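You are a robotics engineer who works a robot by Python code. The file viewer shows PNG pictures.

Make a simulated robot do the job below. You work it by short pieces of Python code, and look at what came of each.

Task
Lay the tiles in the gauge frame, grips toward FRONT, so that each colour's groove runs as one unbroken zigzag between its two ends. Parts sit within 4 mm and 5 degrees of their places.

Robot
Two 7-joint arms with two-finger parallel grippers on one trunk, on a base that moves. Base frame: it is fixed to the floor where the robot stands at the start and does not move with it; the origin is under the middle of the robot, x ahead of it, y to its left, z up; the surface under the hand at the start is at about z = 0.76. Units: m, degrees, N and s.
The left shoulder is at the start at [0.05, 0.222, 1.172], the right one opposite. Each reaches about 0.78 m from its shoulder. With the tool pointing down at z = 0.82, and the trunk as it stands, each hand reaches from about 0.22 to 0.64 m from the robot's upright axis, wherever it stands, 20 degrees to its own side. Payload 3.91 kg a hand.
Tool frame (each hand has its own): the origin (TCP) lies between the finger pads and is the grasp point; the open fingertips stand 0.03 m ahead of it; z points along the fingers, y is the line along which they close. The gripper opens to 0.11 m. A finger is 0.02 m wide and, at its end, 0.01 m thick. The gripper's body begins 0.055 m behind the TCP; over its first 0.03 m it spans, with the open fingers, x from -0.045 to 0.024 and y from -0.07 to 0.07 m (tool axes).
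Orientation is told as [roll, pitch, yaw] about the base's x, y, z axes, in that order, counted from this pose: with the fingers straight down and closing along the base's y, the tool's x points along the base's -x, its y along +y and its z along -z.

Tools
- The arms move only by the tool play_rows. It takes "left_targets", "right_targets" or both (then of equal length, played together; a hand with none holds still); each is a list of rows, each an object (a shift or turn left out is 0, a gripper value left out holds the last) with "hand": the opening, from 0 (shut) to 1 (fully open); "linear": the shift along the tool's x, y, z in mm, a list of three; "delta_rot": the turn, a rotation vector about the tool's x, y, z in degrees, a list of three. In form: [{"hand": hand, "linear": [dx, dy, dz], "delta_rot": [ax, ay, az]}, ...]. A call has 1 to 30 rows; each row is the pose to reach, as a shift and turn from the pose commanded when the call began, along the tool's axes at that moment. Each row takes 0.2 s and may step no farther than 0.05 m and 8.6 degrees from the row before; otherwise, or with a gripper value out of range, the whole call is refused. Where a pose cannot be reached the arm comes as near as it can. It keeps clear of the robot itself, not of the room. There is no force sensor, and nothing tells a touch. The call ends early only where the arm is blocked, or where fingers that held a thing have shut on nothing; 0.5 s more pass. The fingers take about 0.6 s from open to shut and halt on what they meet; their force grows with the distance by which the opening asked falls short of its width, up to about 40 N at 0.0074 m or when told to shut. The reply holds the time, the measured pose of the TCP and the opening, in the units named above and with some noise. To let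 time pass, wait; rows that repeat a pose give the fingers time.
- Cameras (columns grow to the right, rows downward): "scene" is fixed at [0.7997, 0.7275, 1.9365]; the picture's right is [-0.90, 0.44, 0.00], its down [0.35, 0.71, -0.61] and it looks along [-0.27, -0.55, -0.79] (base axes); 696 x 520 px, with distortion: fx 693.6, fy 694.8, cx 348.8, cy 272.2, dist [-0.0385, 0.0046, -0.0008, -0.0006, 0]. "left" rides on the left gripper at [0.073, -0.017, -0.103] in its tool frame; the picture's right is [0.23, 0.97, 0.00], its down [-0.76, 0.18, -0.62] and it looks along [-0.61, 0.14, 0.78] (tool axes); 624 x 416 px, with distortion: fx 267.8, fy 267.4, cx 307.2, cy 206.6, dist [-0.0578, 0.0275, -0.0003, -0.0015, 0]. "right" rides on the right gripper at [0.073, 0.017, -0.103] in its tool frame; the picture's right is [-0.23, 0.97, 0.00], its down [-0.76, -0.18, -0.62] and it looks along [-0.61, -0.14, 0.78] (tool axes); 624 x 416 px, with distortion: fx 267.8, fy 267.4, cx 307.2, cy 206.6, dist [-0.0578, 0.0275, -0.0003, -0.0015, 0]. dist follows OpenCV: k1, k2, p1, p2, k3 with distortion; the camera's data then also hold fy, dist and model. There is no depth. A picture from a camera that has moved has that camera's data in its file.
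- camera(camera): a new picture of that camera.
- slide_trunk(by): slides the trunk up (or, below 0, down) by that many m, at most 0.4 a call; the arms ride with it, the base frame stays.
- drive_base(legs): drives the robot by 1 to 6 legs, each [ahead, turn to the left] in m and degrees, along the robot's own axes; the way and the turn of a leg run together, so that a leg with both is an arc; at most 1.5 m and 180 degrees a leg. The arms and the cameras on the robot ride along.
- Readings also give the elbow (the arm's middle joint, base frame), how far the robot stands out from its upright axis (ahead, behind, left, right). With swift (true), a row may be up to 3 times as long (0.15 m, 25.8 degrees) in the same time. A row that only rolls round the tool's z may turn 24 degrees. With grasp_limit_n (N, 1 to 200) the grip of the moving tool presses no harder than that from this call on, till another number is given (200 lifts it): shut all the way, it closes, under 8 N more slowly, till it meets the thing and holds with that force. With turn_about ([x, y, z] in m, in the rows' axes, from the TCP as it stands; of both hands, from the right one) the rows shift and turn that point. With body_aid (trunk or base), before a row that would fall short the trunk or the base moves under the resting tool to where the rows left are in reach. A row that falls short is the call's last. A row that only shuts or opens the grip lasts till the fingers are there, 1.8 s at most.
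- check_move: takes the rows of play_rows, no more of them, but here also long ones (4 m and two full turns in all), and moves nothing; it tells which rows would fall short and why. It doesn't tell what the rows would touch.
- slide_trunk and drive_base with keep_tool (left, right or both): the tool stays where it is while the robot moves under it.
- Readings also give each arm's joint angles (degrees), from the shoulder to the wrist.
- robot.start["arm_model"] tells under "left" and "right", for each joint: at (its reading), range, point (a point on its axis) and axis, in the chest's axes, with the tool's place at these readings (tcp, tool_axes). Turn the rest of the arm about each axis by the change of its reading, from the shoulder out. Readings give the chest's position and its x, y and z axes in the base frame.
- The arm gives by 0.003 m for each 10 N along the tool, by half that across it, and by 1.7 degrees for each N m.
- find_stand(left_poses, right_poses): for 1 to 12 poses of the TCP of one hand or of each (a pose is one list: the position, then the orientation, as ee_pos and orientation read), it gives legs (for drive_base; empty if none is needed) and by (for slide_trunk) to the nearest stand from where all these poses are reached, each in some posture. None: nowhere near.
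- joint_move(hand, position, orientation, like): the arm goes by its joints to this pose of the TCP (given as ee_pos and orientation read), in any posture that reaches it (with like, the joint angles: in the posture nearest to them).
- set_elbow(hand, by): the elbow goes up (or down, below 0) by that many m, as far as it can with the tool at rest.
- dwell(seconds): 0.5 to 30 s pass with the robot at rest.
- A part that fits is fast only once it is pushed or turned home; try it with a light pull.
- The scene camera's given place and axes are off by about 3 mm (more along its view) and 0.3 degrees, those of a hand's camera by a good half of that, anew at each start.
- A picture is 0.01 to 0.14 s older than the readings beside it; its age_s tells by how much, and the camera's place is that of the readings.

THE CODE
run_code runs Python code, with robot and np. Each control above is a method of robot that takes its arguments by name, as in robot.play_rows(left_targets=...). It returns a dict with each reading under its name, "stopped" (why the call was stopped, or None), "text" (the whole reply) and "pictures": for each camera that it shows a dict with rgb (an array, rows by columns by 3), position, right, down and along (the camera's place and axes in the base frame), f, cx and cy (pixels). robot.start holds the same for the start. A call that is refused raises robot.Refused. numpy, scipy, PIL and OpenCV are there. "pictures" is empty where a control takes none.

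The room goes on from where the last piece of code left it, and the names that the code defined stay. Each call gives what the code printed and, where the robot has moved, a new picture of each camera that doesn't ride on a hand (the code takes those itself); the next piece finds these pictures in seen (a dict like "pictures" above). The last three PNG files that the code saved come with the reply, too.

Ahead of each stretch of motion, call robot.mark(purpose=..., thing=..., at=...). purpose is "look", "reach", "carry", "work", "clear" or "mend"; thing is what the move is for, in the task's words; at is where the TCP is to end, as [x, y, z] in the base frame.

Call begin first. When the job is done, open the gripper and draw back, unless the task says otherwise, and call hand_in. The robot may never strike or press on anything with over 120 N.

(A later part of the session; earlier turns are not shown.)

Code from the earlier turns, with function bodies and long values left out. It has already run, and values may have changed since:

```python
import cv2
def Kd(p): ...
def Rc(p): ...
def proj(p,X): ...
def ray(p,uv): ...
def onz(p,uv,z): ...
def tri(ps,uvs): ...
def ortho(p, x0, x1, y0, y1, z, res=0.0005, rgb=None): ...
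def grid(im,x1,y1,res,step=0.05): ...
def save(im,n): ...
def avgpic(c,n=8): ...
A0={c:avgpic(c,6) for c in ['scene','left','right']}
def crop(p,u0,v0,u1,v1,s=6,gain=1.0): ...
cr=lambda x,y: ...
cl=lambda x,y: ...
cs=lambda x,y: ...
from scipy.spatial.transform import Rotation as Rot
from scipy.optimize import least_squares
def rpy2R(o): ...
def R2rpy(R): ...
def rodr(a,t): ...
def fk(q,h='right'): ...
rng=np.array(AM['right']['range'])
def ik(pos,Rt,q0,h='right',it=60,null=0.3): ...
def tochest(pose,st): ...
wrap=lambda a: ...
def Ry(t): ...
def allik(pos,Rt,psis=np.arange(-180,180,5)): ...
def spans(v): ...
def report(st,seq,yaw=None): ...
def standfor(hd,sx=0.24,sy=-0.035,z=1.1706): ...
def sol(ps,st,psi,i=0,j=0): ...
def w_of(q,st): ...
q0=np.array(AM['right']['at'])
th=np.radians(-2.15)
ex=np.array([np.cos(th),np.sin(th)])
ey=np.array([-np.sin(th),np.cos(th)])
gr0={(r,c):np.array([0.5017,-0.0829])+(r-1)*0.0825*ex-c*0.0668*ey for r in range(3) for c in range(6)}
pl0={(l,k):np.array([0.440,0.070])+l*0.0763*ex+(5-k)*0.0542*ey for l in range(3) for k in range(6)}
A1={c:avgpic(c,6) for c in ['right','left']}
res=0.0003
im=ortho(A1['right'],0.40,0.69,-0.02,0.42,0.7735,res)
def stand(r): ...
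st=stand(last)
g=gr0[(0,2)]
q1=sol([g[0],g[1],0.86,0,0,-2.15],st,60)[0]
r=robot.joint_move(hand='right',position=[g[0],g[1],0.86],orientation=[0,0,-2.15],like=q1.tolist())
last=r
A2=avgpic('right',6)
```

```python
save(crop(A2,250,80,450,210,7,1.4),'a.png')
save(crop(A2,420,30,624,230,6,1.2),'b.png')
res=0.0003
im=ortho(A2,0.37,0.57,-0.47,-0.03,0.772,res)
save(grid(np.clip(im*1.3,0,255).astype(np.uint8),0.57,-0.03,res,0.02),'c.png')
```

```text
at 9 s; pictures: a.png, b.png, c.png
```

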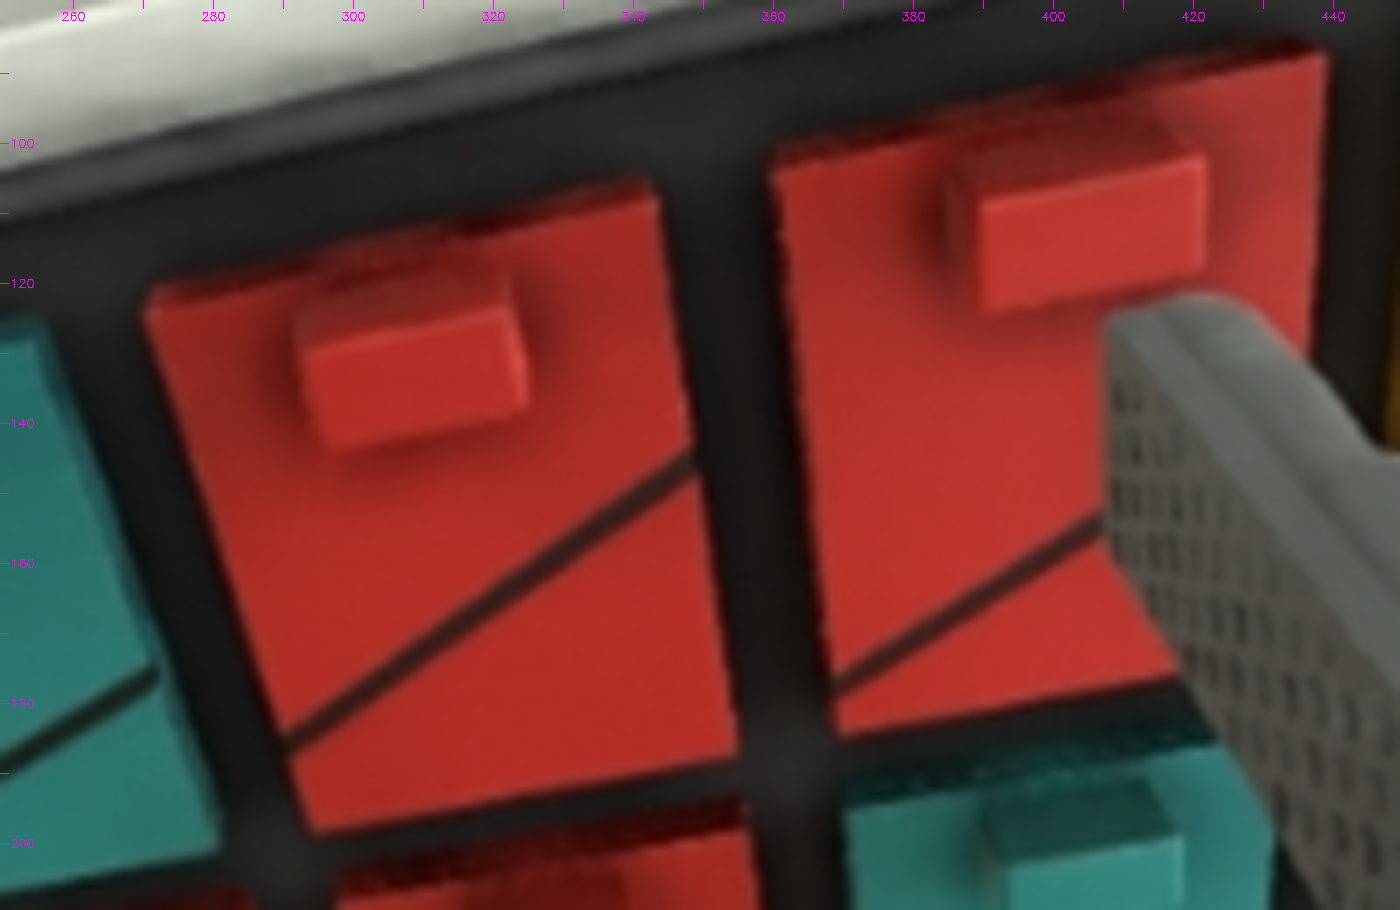

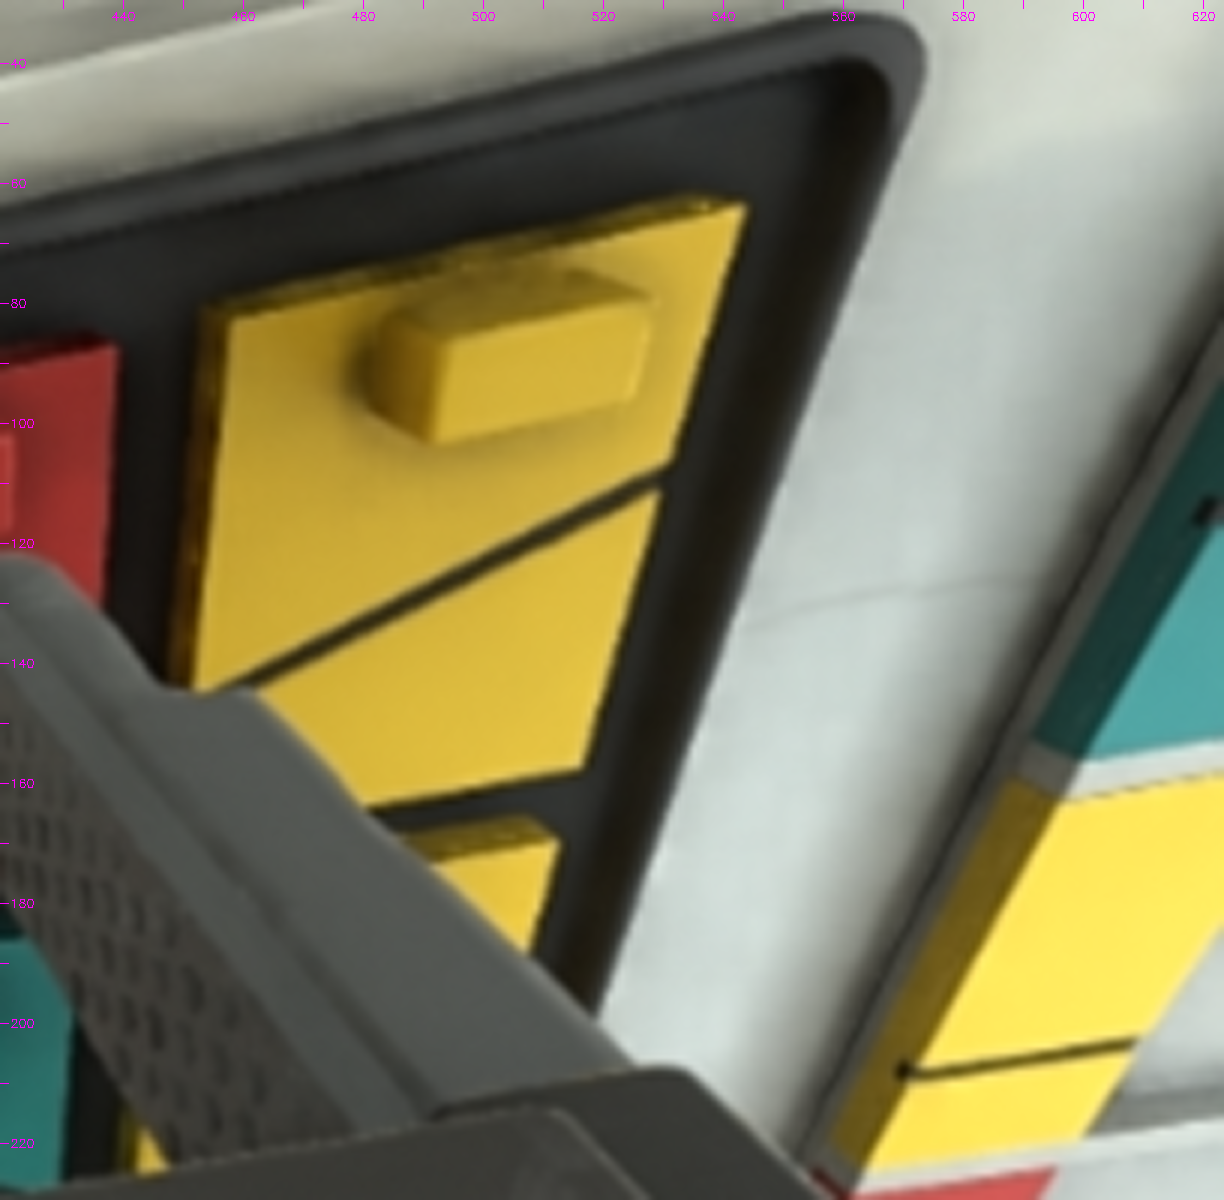

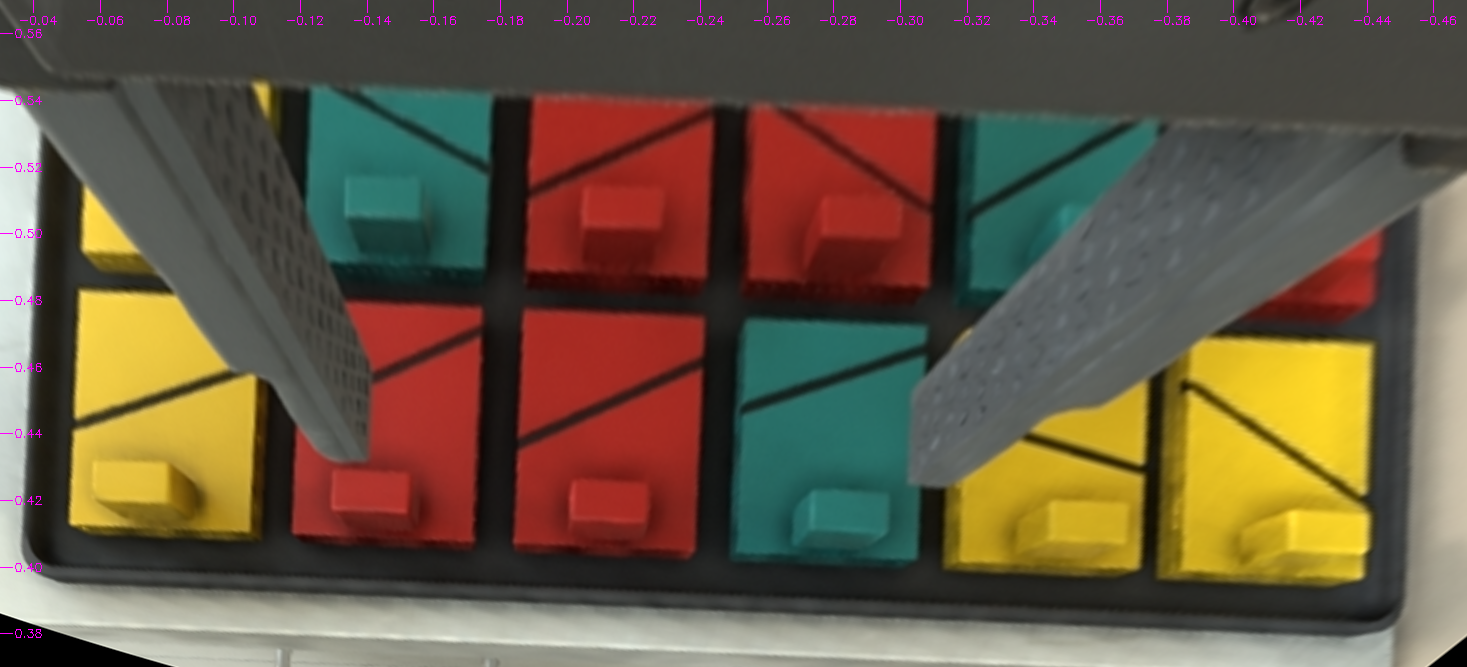

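```python
from scipy.ndimage import map_coordinates, gaussian_filter1d
COL={(0,0):'y',(0,1):'r',(0,2):'r',(0,3):'t',(0,4):'y',(0,5):'y',(1,0):'y',(1,1):'t',(1,2):'r',(1,3):'r',(1,4):'t',(1,5):'r',(2,0):'t',(2,1):'y',(2,2):'t',(2,3):'y',(2,4):'t',(2,5):'r'}
LEV={(2,0):(1,7),(2,2):(3,5),(2,4):(6,3),(1,1):(2,6),(1,4):(7,2),(0,3):(4,1),(2,1):(7,4),(2,3):(5,2),(1,0):(1,5),(0,0):(6,3),(0,4):(4,6),(0,5):(2,7),(2,5):(1,4),(1,2):(7,3),(1,3):(2,7),(1,5):(3,5),(0,1):(5,1),(0,2):(6,2)}
CHAIN={2:[(0,2),(1,3),(1,2),(1,5),(0,1),(2,5)],1:[(1,0),(2,3),(0,5),(2,1),(0,4),(0,0)],0:[(0,3),(2,0),(1,4),(1,1),(2,4),(2,2)]}
LC='tyr'
def iscol(c,k):
    r,g,b=c[...,0],c[...,1],c[...,2]
    if k=='r': return (r>60)&(r>1.8*g)&(r>1.8*b)
    if k=='y': return (r>90)&(g>0.65*r)&(b<0.55*g)
    if k=='t': return (g>50)&(r<0.62*g)&(b>0.75*g)
    if k=='k': return np.max(c,-1)<75
    if k=='g': return (np.min(c,-1)>95)&(np.max(c,-1)<1.25*np.min(c,-1))
    return np.ones(r.shape,bool)
def samp(im,uv):
    return np.stack([map_coordinates(im[...,k],[uv[...,1],uv[...,0]],order=1,mode='nearest') for k in range(3)],-1)
def edgepts(p,A,B,nout,cin,cout=None,n=12,w=3.0,tr=(0.1,0.9),ch=None,minstep=12,din=2.0,dout=2.0):
    # edge A-B, nout: 3D direction from the inside to the outside; returns t, measured uv, image normal
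    t=np.linspace(tr[0],tr[1],n);X=A+np.outer(t,B-A)
    uv=proj(p,X);d=proj(p,X+(B-A)*1e-3)-uv;d/=np.linalg.norm(d,axis=1,keepdims=True)+1e-12
    nr=np.c_[-d[:,1],d[:,0]];nr*=np.sign(np.sum(nr*(proj(p,X+nout*1e-4)-uv),1))[:,None]
    s=np.arange(-w-1.5,w+1.51,0.125);im=p['rgb'];H,W=im.shape[:2]
    pr=np.mean([samp(im,uv[:,None]+s[None,:,None]*nr[:,None]+o*d[:,None]) for o in (-1,-.5,0,.5,1)],0)
    f=pr@np.array(ch if ch is not None else [0.299,0.587,0.114])
    g=-gaussian_filter1d(f,4,axis=1,order=1)*8
    g2=np.where(np.abs(s)[None]<=w,g,-1e9);i=g2.argmax(1);ar=np.arange(n)
    a,b,c=g[ar,i-1],g[ar,i],g[ar,i+1]
    so=s[i]+0.125*np.clip(0.5*(a-c)/(a-2*b+c-1e-9),-1,1)
    m=uv+so[:,None]*nr
    ok=(np.abs(so)<w-0.1)&(b*2>minstep)&(m[:,0]>3)&(m[:,0]<W-4)&(m[:,1]>3)&(m[:,1]<H-4)
    ok&=iscol(samp(im,m-din*nr),cin)&iscol(samp(im,m+dout*nr),cout)
    if 'mask' in p: ok&=p['mask'][np.clip(m[:,1].round().astype(int),0,H-1),np.clip(m[:,0].round().astype(int),0,W-1)]==0
    return t[ok],m[ok],nr[ok]
def polymask(polys,dil=4):
    m=np.zeros((416,624),np.uint8)
    for q in polys: cv2.fillPoly(m,[np.round(np.array(q)).astype(np.int32)],1)
    return cv2.dilate(m,np.ones((2*dil+1,2*dil+1),np.uint8))
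mR=polymask([np.array(q)/2 for q in [[(240,540),(322,410),(350,395),(388,340),(412,337),(440,388),(380,535)],[(815,250),(850,243),(890,290),(922,290),(1050,415),(1120,460),(1172,550),(895,450),(815,315)],[(200,545),(1030,428),(1248,720),(1248,832),(0,832)]]])
mL=polymask([np.array(q)/2 for q in [[(185,408),(300,295),(335,290),(378,247),(412,252),(412,320),(330,452)],[(783,390),(810,340),(835,342),(885,405),(985,552),(838,535)],[(160,405),(1000,552),(1248,832),(0,832),(50,520)]]])
for p in (A0['right'],A1['right'],A2): p['mask']=mR
A0['left']['mask']=mL
def rect(cx,cy,yaw,z,x0,x1,y0,y1):
    c,s=np.cos(yaw),np.sin(yaw);a=np.array([c,s,0]);b=np.array([-s,c,0]);o=np.array([cx,cy,z])
    P=lambda x,y:o+a*x+b*y
    return {'f':(P(x1,y0),P(x1,y1),a),'n':(P(x0,y0),P(x0,y1),-a),'l':(P(x0,y1),P(x1,y1),b),'r':(P(x0,y0),P(x1,y0),-b)}
M={'W':0.054,'L':0.070,'zt':0.772,'gx':-0.027,'gl':0.011,'gw':0.021,'zg':0.786,'fx':0.548,'fy':0.2012,'fa':th,'fz':0.7735,'pitch':0.0763,'lw':0.071,'ll':0.3255,'ew':0.032,'bias':0.0,'bias2':0.0}
for k,g in gr0.items():
    c=g+0.027*ex;M[k,'x'],M[k,'y'],M[k,'a']=c[0],c[1],th
def geom(M,key):
    if key[0]=='tile': k=key[1];return rect(M[k,'x'],M[k,'y'],M[k,'a'],M['zt'],-M['L']/2,M['L']/2,-M['W']/2,M['W']/2)
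    if key[0]=='grip': k=key[1];return rect(M[k,'x'],M[k,'y'],M[k,'a'],M['zg'],M['gx']-M['gl']/2,M['gx']+M['gl']/2,-M['gw']/2,M['gw']/2)
    if key[0]=='end':
        l,sd=key[1];x=(l-1)*M['pitch'];y=(M['ll']/2,M['ll']/2+M['ew']) if sd>0 else (-M['ll']/2-M['ew'],-M['ll']/2)
        return rect(M['fx'],M['fy'],M['fa'],M['fz'],x-M['lw']/2,x+M['lw']/2,*y)
def corr(p,*ds):
    q=dict(p);R=Rc(p);o=np.array(p['position'],float)
    for d in ds:
        o=o+R.T@d[:3];R=Rot.from_rotvec(d[3:]).as_matrix().T@R
    q['position']=o;q['right'],q['down'],q['along']=R;return q
CH={'r':[0.6,0.3,0.1],'y':[0.35,0.55,0.1],'t':[0.2,0.6,0.2]}
def collect(p,M,tiles,w=3.0):
    obs=[]
    for k in tiles:
        for e,(A,B,no) in geom(M,('tile',k)).items():
            t,m,nr=edgepts(p,A,B,no,COL[k],None,n=10,w=w,ch=CH[COL[k]])
            facing=(p['position']-A)@no>0
            if len(t)>=3: obs.append((('tile',k),e,t,m,nr,0.6 if facing else 0.2,'bias' if not facing else None))
        for e,(A,B,no) in geom(M,('grip',k)).items():
            t,m,nr=edgepts(p,A,B,no,COL[k],None,n=4,w=min(w,2.5),tr=(.25,.75),ch=CH[COL[k]],minstep=4)
            if len(t)>=3: obs.append((('grip',k),e,t,m,nr,0.5,None))
    for l in range(3):
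        for sd in (1,-1):
            for e,(A,B,no) in geom(M,('end',(l,sd))).items():
                facing=(p['position']-A)@no>0
                if e in 'lr' and facing:
                    if abs((p['position']-A)@no)<0.4*(p['position'][2]-A[2]): continue
                    t,m,nr=edgepts(p,A,B,no,LC[l],None,n=10,w=w,ch=CH[LC[l]]);sg,b=0.4,None
                else:
                    t,m,nr=edgepts(p,A,B,no,LC[l],None,n=10 if e in 'lr' else 6,w=w,ch={'r':[0,-.6,-.4],'y':[0,0,-1],'t':[-.6,-.3,-.1]}[LC[l]]);sg,b=0.2,'bias2'
                if len(t)>=3: obs.append((('end',(l,sd)),e,t,m,nr,sg,b))
    return obs
def resid(p,M,obs):
    if not obs: return np.zeros(0)
    G={};X=[]
    for key,e,t,m,nr,sg,b in obs:
        if key not in G: G[key]=geom(M,key)
        A,B,_=G[key][e];X.append(A+np.outer(t,B-A))
    uv=proj(p,np.concatenate(X));m=np.concatenate([o[3] for o in obs]);nr=np.concatenate([o[4] for o in obs])
    bs=np.concatenate([np.full(len(o[2]),M[o[6]] if o[6] else 0) for o in obs]);sg=np.concatenate([np.full(len(o[2]),o[5]) for o in obs])
    return (np.sum((m-uv)*nr,1)-bs)/sg
views=[dict(p=A0['right'],he=1,tiles=list(COL)),dict(p=A1['right'],he=1,tiles=[]),dict(p=A2,he=1,tiles=list(COL)),dict(p=A0['left'],he=0,tiles=list(COL))]
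HE=np.zeros(6)
def cam(v,he=None,d=None): return corr(v['p'],(HE if he is None else he)*v['he'],v.get('d',np.zeros(6)) if d is None else d)
def bundle(views,w=3.0):
    global HE
    for v in views: v['obs']=collect(cam(v),M,v['tiles'],w)
    keys=list(M);nk=len(keys);m0=np.array([M[k] for k in keys])
    x0=np.r_[m0,HE,np.concatenate([v.get('d',np.zeros(6)) for v in views])]
    sc=np.array([1. if k in('bias','bias2') else 0.01 if (k=='fa' or k[-1]=='a') else 0.002 for k in keys])
    def f(x):
        Mx=dict(zip(keys,x[:nk]));he=x[nk:nk+6];o=[(x[:nk]-m0)/sc*0.3,he/np.r_[[0.0015]*3,[0.003]*3]]
        for i,v in enumerate(views):
            d=x[nk+6+6*i:nk+12+6*i];r=resid(cam(v,he,d),Mx,v['obs'])
            o.append(0.35*np.sign(r)*np.sqrt(4*np.log1p(r*r/4)))
            o.append(d/(np.r_[[0.0003]*3,[0.001]*3] if v['he'] else np.r_[[0.0015]*3,[0.003]*3]))
        return np.concatenate(o)
    s=least_squares(f,x0,x_scale=np.r_[sc,np.full(len(x0)-nk,0.002)],max_nfev=12)
    for k,x in zip(keys,s.x): M[k]=x
    HE=s.x[nk:nk+6]
    for i,v in enumerate(views): v['d']=s.x[nk+6+6*i:nk+12+6*i]
    sd=np.sqrt(np.diag(np.linalg.inv(s.jac.T@s.jac)))
    print({k:(round(M[k]*1000,2),round(e*1000,2)) for k,e in zip(keys,sd) if isinstance(k,str)})
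    print('HE',HE*1000,sd[nk:nk+6]*1000)
    for v in views:
        r=resid(cam(v),M,v['obs']);print(len(r),np.median(np.abs(r)).round(2),(v['d']*1000).round(2))
np.set_printoptions(legacy='1.25') if int(np.__version__[0])>=2 else None
bundle(views,3.5);bundle(views,2.0)
for r_ in range(3): print([(round(M[(r_,c),'x']*1000,1),round(M[(r_,c),'y']*1000,1),round(np.degrees(M[(r_,c),'a']),2)) for c in range(6)])
```

```text
{'W': (54.55, 0.27), 'L': (70.79, 0.26), 'zt': (771.82, 1.17), 'gx': (-27.24, 0.18), 'gl': (11.51, 0.21), 'gw': (21.84, 0.25), 'zg': (785.44, 1.18), 'fx': (548.51, 0.92), 'fy': (201.4, 0.86), 'fa': (-40.08, 1.68), 'fz': (774.37, 1.22), 'pitch': (76.9, 0.2), 'lw': (71.44, 0.76), 'll': (325.52, 0.82), 'ew': (31.21, 0.45), 'bias': (-35.77, 141.41), 'bias2': (-186.76, 243.72)}
HE [-1.053   0.3882  0.5844 -0.2771  2.7554  0.0652] [0.7953 0.9101 0.9809 1.4199 1.4581 1.2677]
883 0.33 [ 0.04 -0.27 -0.21  1.04  0.5   0.24]
68 0.29 [ 0.02 -0.01 -0.03 -0.07 -0.12  0.12]
364 0.36 [-0.1   0.29  0.27 -1.   -0.08 -0.35]
562 0.39 [ 1.82  0.16 -0.16 -0.32 -1.98 -1.95]
{'W': (54.54, 0.27), 'L': (70.75, 0.25), 'zt': (771.78, 1.17), 'gx': (-27.23, 0.17), 'gl': (11.48, 0.2), 'gw': (21.91, 0.21), 'zg': (785.33, 1.17), 'fx': (548.59, 0.92), 'fy': (201.54, 0.86), 'fa': (-40.0, 1.65), 'fz': (774.44, 1.21), 'pitch': (76.89, 0.2), 'lw': (71.39, 0.72), 'll': (325.52, 0.82), 'ew': (31.15, 0.43), 'bias': (-25.43, 139.48), 'bias2': (-163.7, 235.14)}
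HE [-1.1564  0.4486  0.659  -0.3934  3.2816  0.0685] [0.7908 0.9071 0.9805 1.3909 1.4453 1.2662]
880 0.31 [ 0.05 -0.29 -0.17  1.02  0.52  0.33]
76 0.3 [ 0.01  0.01 -0.03 -0.12 -0.2   0.08]
401 0.37 [-0.1   0.3   0.23 -0.95  0.04 -0.4 ]
569 0.36 [ 1.99  0.26 -0.12 -0.36 -2.02 -2.  ]
[(447.7, -79.9, -2.4), (445.0, -146.8, -2.45), (442.4, -213.6, -2.34), (439.7, -280.3, -2.33), (437.1, -347.0, -2.5), (434.3, -413.6, -2.32)]
[(529.9, -83.4, -2.35), (527.2, -150.2, -2.57), (524.6, -216.8, -2.25), (521.9, -283.6, -2.49), (519.2, -350.1, -2.42), (516.5, -416.7, -2.37)]
[(611.8, -86.6, -2.71), (609.3, -153.5, -2.47), (606.5, -220.2, -2.47), (604.0, -286.9, -2.27), (601.0, -353.3, -2.63), (598.3, -419.9, -2.45)]
at 9 s; pictures: none, as the robot has not moved
```

```python
CMD={'p':np.array([gr0[(0,2)][0],gr0[(0,2)][1],0.86]),'R':rpy2R([0,0,-2.15]),'h':1.0}
LOG=[]
def torows(poses):
    rows=[]
    for p,R,h in poses:
        rows.append({'hand':float(h),'linear':(CMD['R'].T@(p-CMD['p'])*1000).tolist(),'delta_rot':Rot.from_matrix(CMD['R'].T@R).as_rotvec(degrees=True).tolist()})
    return rows
def play(poses,quiet=False,**kw):
    global last
    r=robot.play_rows(right_targets=torows(poses),**kw);last=r
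    CMD['p'],CMD['R'],CMD['h']=np.array(poses[-1][0]),poses[-1][1],poses[-1][2]
    e=(np.array(r['right_ee_pos'])-CMD['p'])*1000
    LOG.append((dict(CMD),{k:v for k,v in r.items() if k!='pictures'}))
    if not quiet: print('t',r['clock'],'pos',r['right_ee_pos'],'err',e.round(1),'ori',r['right_orientation'],'gap',r['right_finger_gap'],'q',r['right_joint angles'],'chest z',r['chest position'][2])
    if r['stopped']: print(r['text']); raise RuntimeError('stopped: '+str(r['stopped']))
    return r
def line(p1,R1=None,h=None,n=None,v=0.03):
    p0,Ra,h0=CMD['p'],CMD['R'],CMD['h'];p1=np.array(p1,float);R1=Ra if R1 is None else R1;h=h0 if h is None else h
    rv=Rot.from_matrix(Ra.T@R1).as_rotvec()
    if n is None: n=max(2,int(np.ceil(1.5*np.linalg.norm(p1-p0)/v)))
    out=[]
    for i in range(1,n+1):
        u=i/n;s=u*u*(3-2*u)
        out.append((p0+(p1-p0)*s,Ra@Rot.from_rotvec(rv*s).as_matrix(),h0+(h-h0)*min(1,2*u)))
    return out
OPEN=0.038/0.11;ZG=0.805
def gpose(k):
    a=np.radians(-2.4)
    return np.array([M[k,'x']+M['gx']*np.cos(a),M[k,'y']+M['gx']*np.sin(a),ZG]),rpy2R([0,0,-2.4])
p,R=gpose((0,2));print(p)
robot.mark(purpose='reach',thing='red tile 1',at=p.tolist())
r=play(line(p,R,OPEN,n=6));print(r['pictures'].keys())
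A3=avgpic('right',6)
save(cv2.resize(A3['rgb'],None,fx=2,fy=2,interpolation=cv2.INTER_CUBIC),'a.png')
save(crop(A3,220,110,420,260,7,1.4),'b.png')
```

```text
[ 0.4152 -0.2124  0.805 ]
t 10.4 pos [0.4145, -0.2123, 0.8041] err [-0.7  0.1 -0.9] ori [-0.1, 0.0, -2.2] gap 0.0375 q [-51.5, 2.1, 62.5, 126.8, 44.9, -95.7, 12.3] chest z 1.1732
dict_keys([])
at 10 s; pictures: scene, a.png, b.png
```

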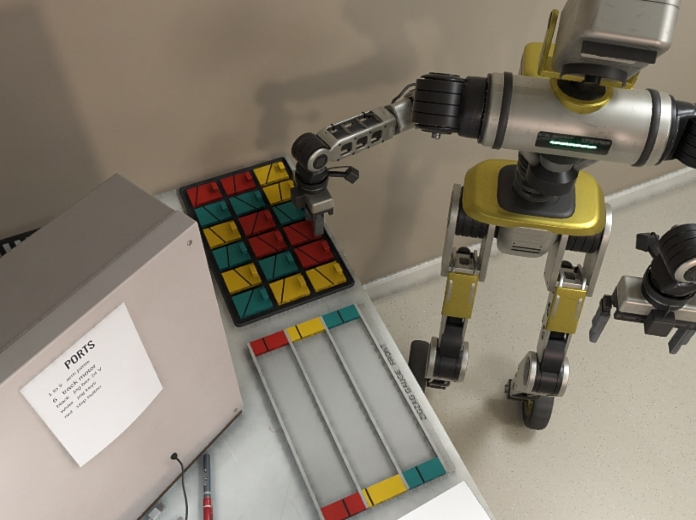

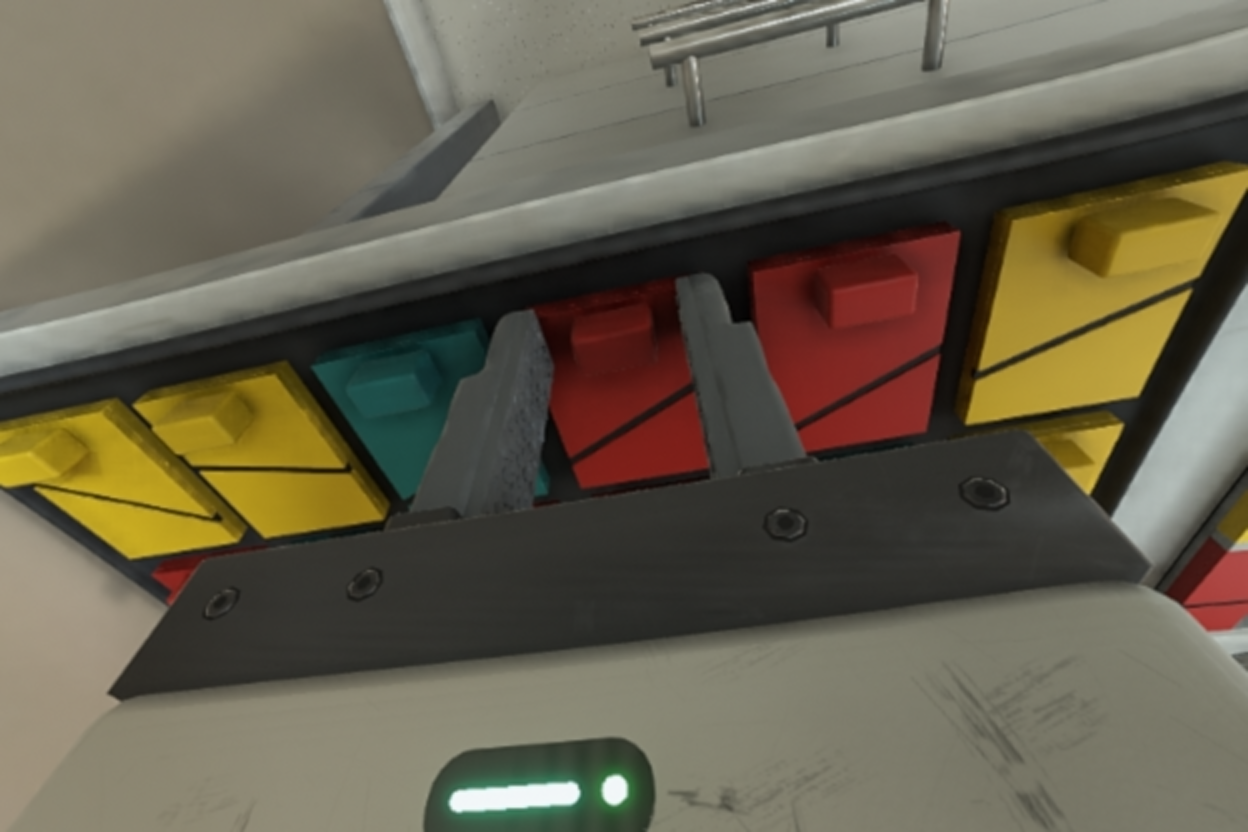

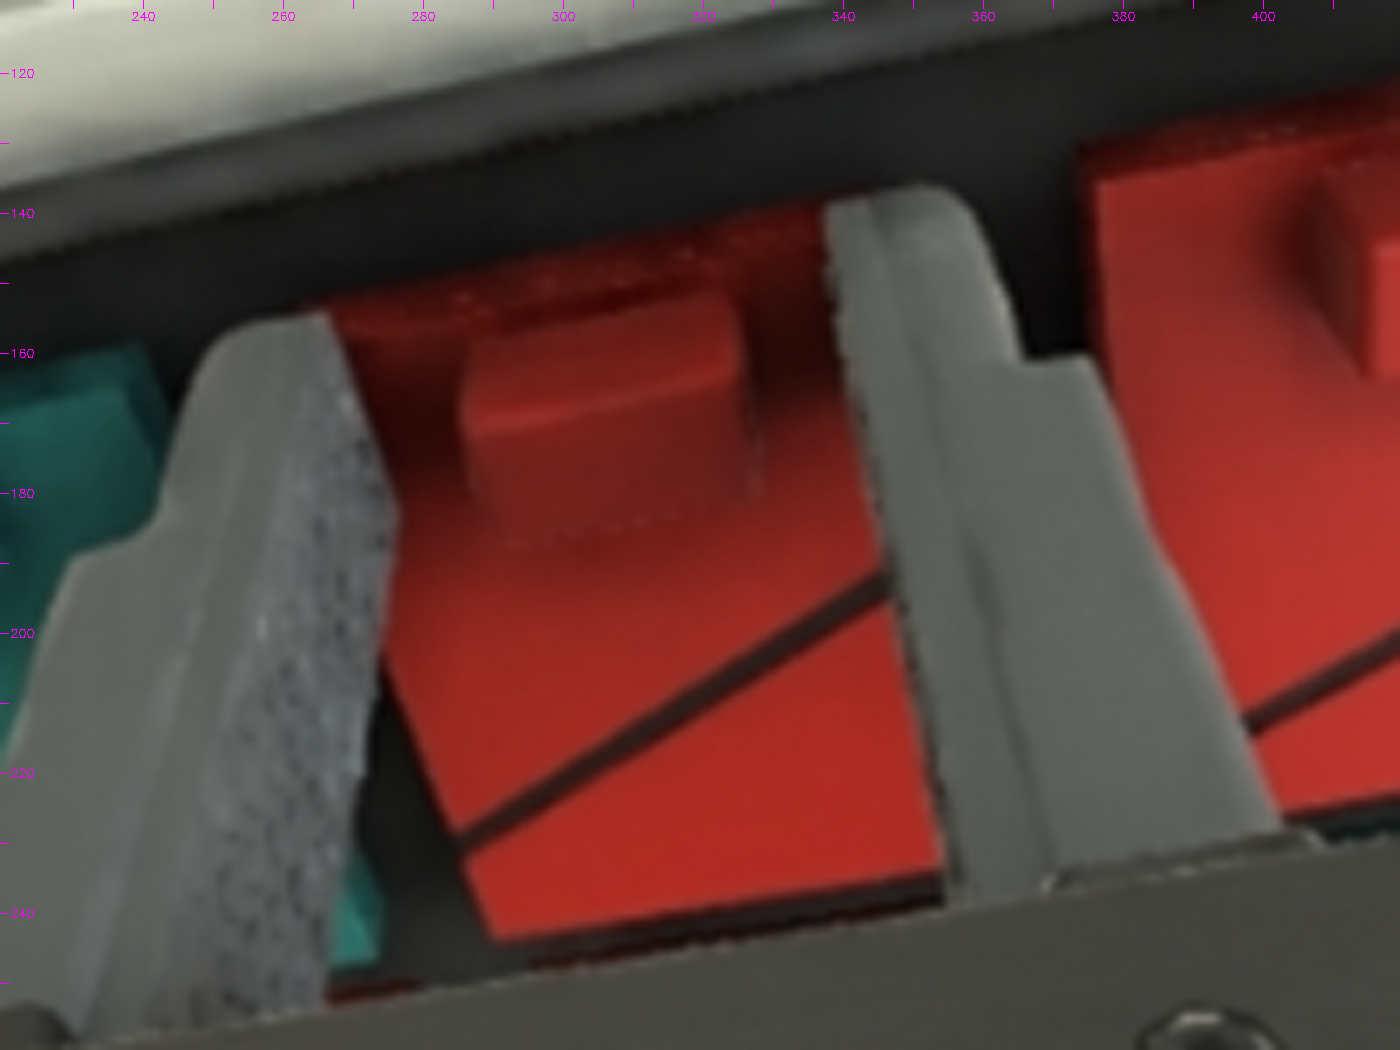

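```python
body=[(200,555),(1030,428),(1150,560),(1248,720),(1248,832),(0,832)]
mO=polymask([np.array(q)/2 for q in [[(385,520),(410,510),(458,380),(482,368),(497,318),(534,308),(555,365),(535,510)],[(675,278),(712,270),(733,320),(752,320),(815,462),(710,480)],body]])
A3['mask']=mO
views.append(dict(p=A3,he=1,tiles=[(0,c) for c in range(6)]))
bundle(views,3.0)
def toolcam(p,r):
    Rt=rpy2R(r['right_orientation']);q=dict(p);q['position']=Rt.T@(p['position']-np.array(r['right_ee_pos']))
    for k in ('right','down','along'): q[k]=Rt.T@p[k]
    return q
print(robot.camera(camera='right').keys())
T0=toolcam(A3,last);print(T0['position'],T0['right'],T0['down'],T0['along'])
T00=toolcam(A0['right'],robot.start);print(T00['position'],T00['right'],T00['down'],T00['along'])
TC=corr(T0,HE)
print(onz(TC,[(266.6,154.5),(276.6,181.6),(337.4,138.8),(407.4,125.2),(407.4,157.4),(205.8,168.2),(219.6,193.8)],0.03))
```

```text
{'W': (54.44, 0.23), 'L': (70.7, 0.22), 'zt': (771.58, 1.12), 'gx': (-27.24, 0.15), 'gl': (11.5, 0.17), 'gw': (21.91, 0.18), 'zg': (785.18, 1.12), 'fx': (549.28, 0.85), 'fy': (201.43, 0.82), 'fa': (-40.35, 1.65), 'fz': (774.36, 1.18), 'pitch': (76.98, 0.18), 'lw': (71.32, 0.7), 'll': (325.62, 0.76), 'ew': (31.2, 0.42), 'bias': (57.57, 119.97), 'bias2': (-128.03, 232.54)}
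HE [-1.6459  0.3327  0.6568 -1.6058  2.8085  0.3262] [0.7384 0.8722 0.9699 1.2368 1.3236 1.2219]
891 0.3 [ 0.2  -0.21 -0.08  0.92  0.88  0.57]
76 0.22 [ 0.01  0.06 -0.03 -0.22 -0.09 -0.08]
404 0.39 [ 0.1   0.43  0.48 -1.07  0.63 -0.18]
566 0.39 [ 1.73  0.48 -0.05 -0.91 -2.11 -1.79]
201 0.44 [-0.38 -0.26 -0.35  0.19 -1.11 -0.28]
dict_keys(['stopped', 'text', 'taken', 'pictures'])
[ 0.0727  0.0184 -0.1032] [-0.2263  0.9741 -0.0008] [-0.7621 -0.1776 -0.6226] [-0.6066 -0.1403  0.7826]
[ 0.0733  0.0178 -0.1034] [-0.2285  0.9736  0.0005] [-0.7613 -0.1784 -0.6234] [-0.6068 -0.1429  0.7819]
[[ 0.0098 -0.0202  0.03  ]
 [-0.0085 -0.0201  0.03  ]
 [ 0.0102  0.0192  0.03  ]
 [ 0.0097  0.0559  0.03  ]
 [-0.0095  0.0558  0.03  ]
 [ 0.0096 -0.0569  0.03  ]
 [-0.0091 -0.0568  0.03  ]]
at 10 s; pictures: none, as the robot has not moved
```

```python
from scipy.interpolate import PchipInterpolator
GOFF=0.0035
def gpose(k):
    a=np.radians(-2.4);d=M['gx']+GOFF
    return np.array([M[k,'x']+d*np.cos(a),M[k,'y']+d*np.sin(a),ZG]),rpy2R([0,0,-2.4])
def hop(p1,R1,h=None,zc=0.843,vmax=0.046,up=0.012,bow=True):
    # rise, travel and come down on one rounded path
    p0,Ra,h0=CMD['p'],CMD['R'],CMD['h'];p1=np.array(p1,float);h=h0 if h is None else h
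    D=p1[:2]-p0[:2];Lh=np.linalg.norm(D);ra=min(0.03,Lh/2)
    pts=[(0,p0[2])]
    za=min(zc,p0[2]+up);zb=min(zc,p1[2]+up)
    for a in np.linspace(0,np.pi/2,20): pts.append((ra*(1-np.cos(a)),za+(zc-za)*np.sin(a)))
    for s in np.linspace(ra,Lh-ra,60): pts.append((s,zc))
    for a in np.linspace(np.pi/2,0,20): pts.append((Lh-ra*(1-np.cos(a)),zb+(zc-zb)*np.sin(a)))
    pts.append((Lh,p1[2]));pts=np.array(pts);u=pts[:,0]/Lh
    X=np.c_[p0[:2]+np.outer(u,D),pts[:,1]]
    if bow:
        sh=np.array([0.239,-0.048])
        for b in np.arange(0,0.1,0.005):
            Y=X.copy();Y[:,0]+=b*4*u*(1-u)
            if np.linalg.norm(Y[:,:2]-sh,axis=1).min()>=min(0.205,np.linalg.norm(X[[0,-1],:2]-sh,axis=1).min()-0.002): break
        X=Y
    seg=np.linalg.norm(np.diff(X,axis=0),axis=1);keep=np.r_[True,seg>1e-7];X=X[keep];u=u[keep]
    s=np.r_[0,np.cumsum(np.linalg.norm(np.diff(X,axis=0),axis=1))];S=s[-1]
    acc=0.011;v=min(vmax,np.sqrt(acc*S));T=S/v+v/acc;n=int(np.ceil(T));t=np.arange(1,n+1)*T/n;ta=v/acc
    ss=np.where(t<ta,acc*t*t/2,np.where(t>T-ta,S-acc*(T-t)**2/2,v*(t-ta/2)))
    rv=Rot.from_matrix(Ra.T@R1).as_rotvec();out=[]
    for x in ss:
        uu=np.interp(x,s,u)
        out.append((np.array([np.interp(x,s,X[:,k]) for k in range(3)]),Ra@Rot.from_rotvec(rv*uu).as_matrix(),h if uu>0.1 else h0))
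    return out
def place_c(l,k):
    a=M['fa'];e1=np.array([np.cos(a),np.sin(a)]);e2=np.array([-np.sin(a),np.cos(a)])
    return np.array([M['fx'],M['fy']])+(l-1)*M['pitch']*e1+(2.5-k)*M['ll']/6*e2,e1,e2
p,R=gpose((0,2));print(p)
r=play([(p,R,OPEN),(p,R,0.0)])
A4=avgpic('right',6)
save(crop(A4,220,110,420,260,7,1.4),'a.png')
c,e1,e2=place_c(2,0);tp=np.r_[c+(M['gx']+GOFF)*e1-0.003*e2,0.822]
path=hop(tp,rpy2R([0,0,np.degrees(M['fa'])]))
print(len(path),np.array([x[0] for x in path]))
print(robot.check_move(right_targets=torows(path))['text'])
```

```text
[ 0.4191 -0.2129  0.805 ]
t 11.1 pos [0.4203, -0.2129, 0.804] err [ 1.2  0.  -1. ] ori [-0.1, 0.0, -2.2] gap 0.0205 q [-51.0, 3.0, 62.5, 126.2, 45.0, -96.0, 12.6] chest z 1.1732
18 [[ 0.4191 -0.2129  0.8103]
 [ 0.4197 -0.2112  0.8258]
 [ 0.4261 -0.1927  0.8419]
 [ 0.4381 -0.158   0.843 ]
 [ 0.4527 -0.1158  0.843 ]
 [ 0.4675 -0.0733  0.843 ]
 [ 0.4822 -0.0308  0.843 ]
 [ 0.4969  0.0117  0.843 ]
 [ 0.5116  0.0542  0.843 ]
 [ 0.5264  0.0967  0.843 ]
 [ 0.5411  0.1392  0.843 ]
 [ 0.5558  0.1817  0.843 ]
 [ 0.5705  0.2242  0.843 ]
 [ 0.5851  0.2664  0.843 ]
 [ 0.5972  0.3012  0.843 ]
 [ 0.6057  0.3257  0.8396]
 [ 0.6078  0.3318  0.8273]
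 [ 0.6078  0.3318  0.822 ]]
every row is in reach
at 11 s; pictures: scene, a.png
```

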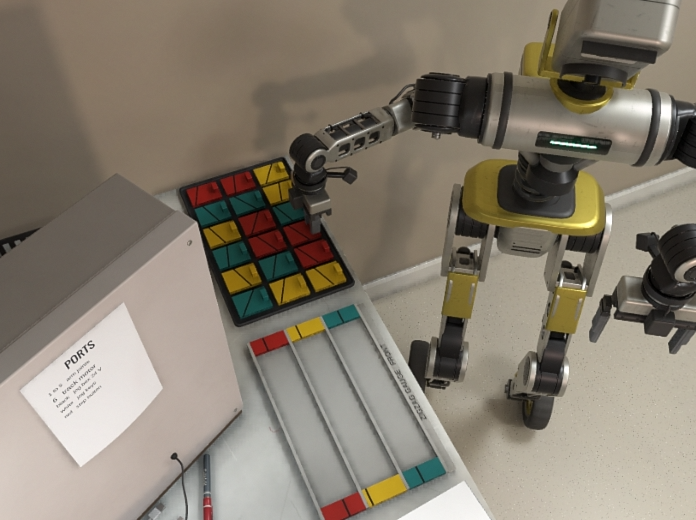

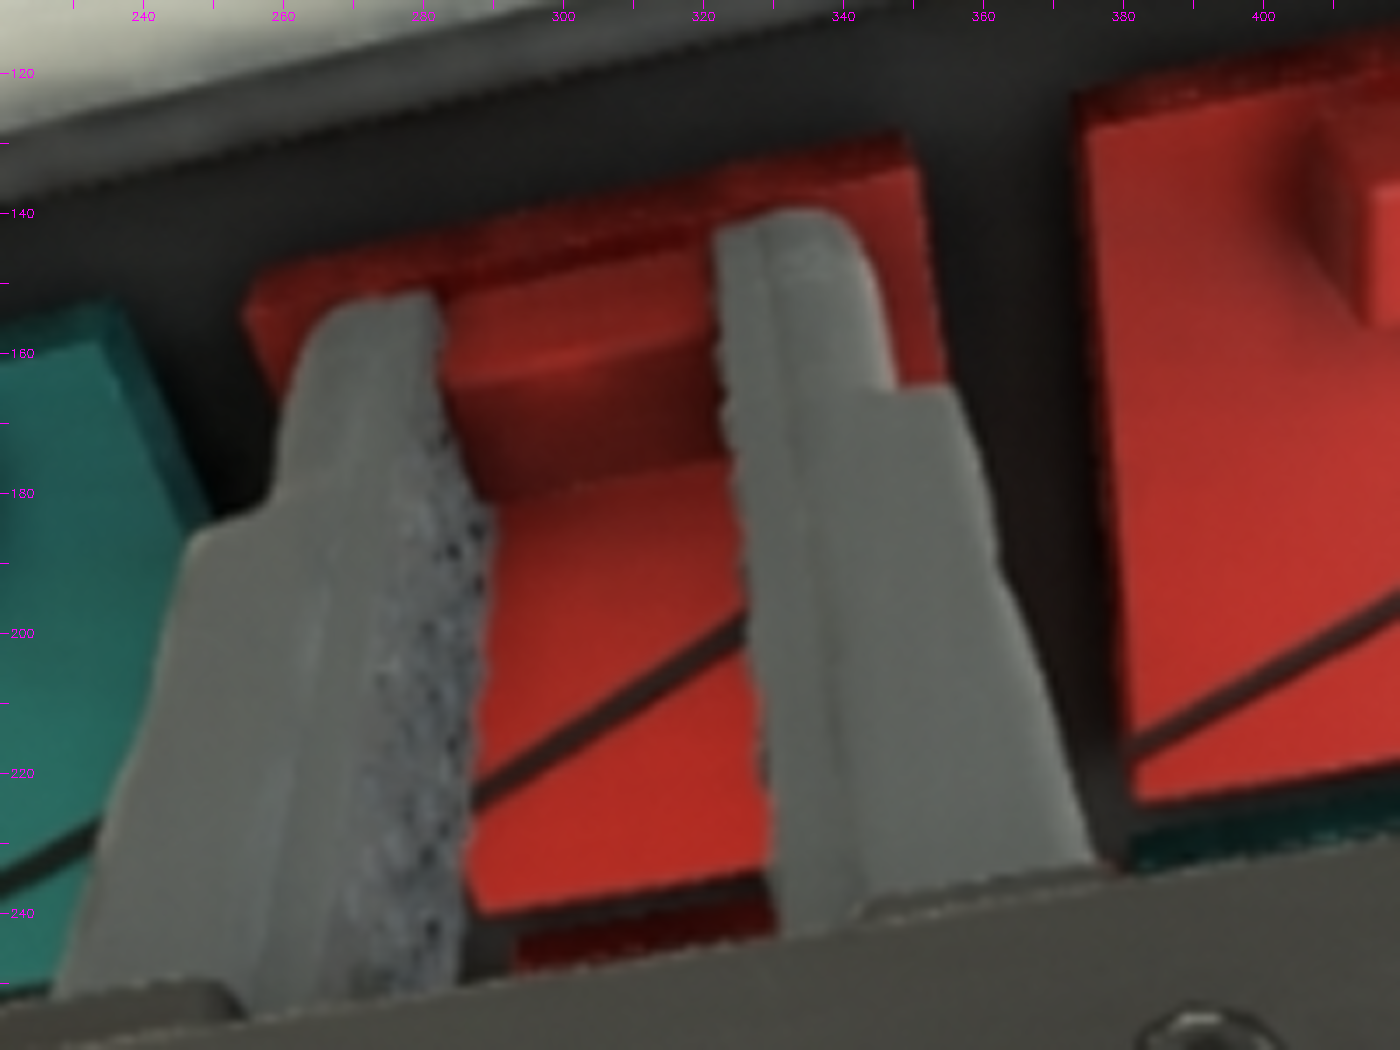

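```python
c7=lambda x,y:(220+x/7-.5,110+y/7-.5)
mC=polymask([[c7(*q) for q in [(-20,1050),(50,1000),(190,540),(268,505),(300,350),(335,302),(435,288),(497,510),(455,1000)]],[c7(*q) for q in [(712,230),(800,205),(850,215),(897,385),(950,383),(1095,860),(1150,880),(778,960)]],np.array(body)/2],2)
A4['mask']=mC
def locate(p,tiles,w=3.0,sp=0.002,sr=0.004):
    d=np.zeros(6)
    for ww in (w,2.0):
        obs=collect(corr(p,HE,d),M,tiles,ww)
        def f(x):
            r=resid(corr(p,HE,x),M,obs);return np.r_[0.35*np.sign(r)*np.sqrt(4*np.log1p(r*r/4)),x/np.r_[[sp]*3,[sr]*3]]
        d=least_squares(f,d,x_scale=0.002).x
    return corr(p,HE,d)
TN=dict(T00);TN['position']=np.array([0.0733,0.0172,-0.1034]);TN['right']=np.array([-0.2282,0.9736,0]);TN['down']=np.array([-0.7608,-0.1783,-0.6240]);TN['along']=np.array([-0.6075,-0.1424,0.7814])
def tcp_from(pc,he=None):
    T=corr(TN,HE if he is None else he);Rt=Rc(pc).T@Rc(T);return pc['position']-Rt@T['position'],Rt
for p_,tl in ((A2,list(COL)),(A3,[(0,0),(0,1),(0,3),(0,4),(0,5)]),(A4,[(0,0),(0,1),(0,3),(0,4),(0,5)])):
    a,b=tcp_from(corr(p_,HE));c_,d_=tcp_from(locate(p_,tl));print(a,R2rpy(b).round(2),c_,R2rpy(d_).round(2))
robot.mark(purpose='carry',thing='red tile 1',at=[tp[0],tp[1],0.807])
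r=play(path)
A5=avgpic('right',6);A5['mask']=mC
a,b=tcp_from(corr(A5,HE));print(a,R2rpy(b))
save(cv2.resize(A5['rgb'],None,fx=2,fy=2,interpolation=cv2.INTER_CUBIC),'a.png')
save(crop(A5,220,100,420,260,7,1.2),'b.png')
```

```text
[ 0.4126 -0.2121  0.8599] [ 0.03  0.12 -2.23] [ 0.4135 -0.2122  0.8599] [ 0.06  0.08 -2.18]
[ 0.4151 -0.2108  0.8038] [-0.03  0.09 -2.09] [ 0.4144 -0.2112  0.8039] [-0.07  0.09 -2.13]
[ 0.4204 -0.2118  0.8034] [-0.13  0.05 -2.08] [ 0.4189 -0.2112  0.8038] [-0.07  0.04 -2.17]
t 15.1 pos [0.6077, 0.3324, 0.8211] err [-0.1  0.6 -0.9] ori [-0.1, -0.2, -2.0] gap 0.0205 q [53.6, 20.4, -31.7, 46.7, 36.8, -92.3, 62.8] chest z 1.1725
[0.6059 0.3322 0.822 ] [-0.0332  0.015  -2.1925]
at 15 s; pictures: scene, a.png, b.png
```

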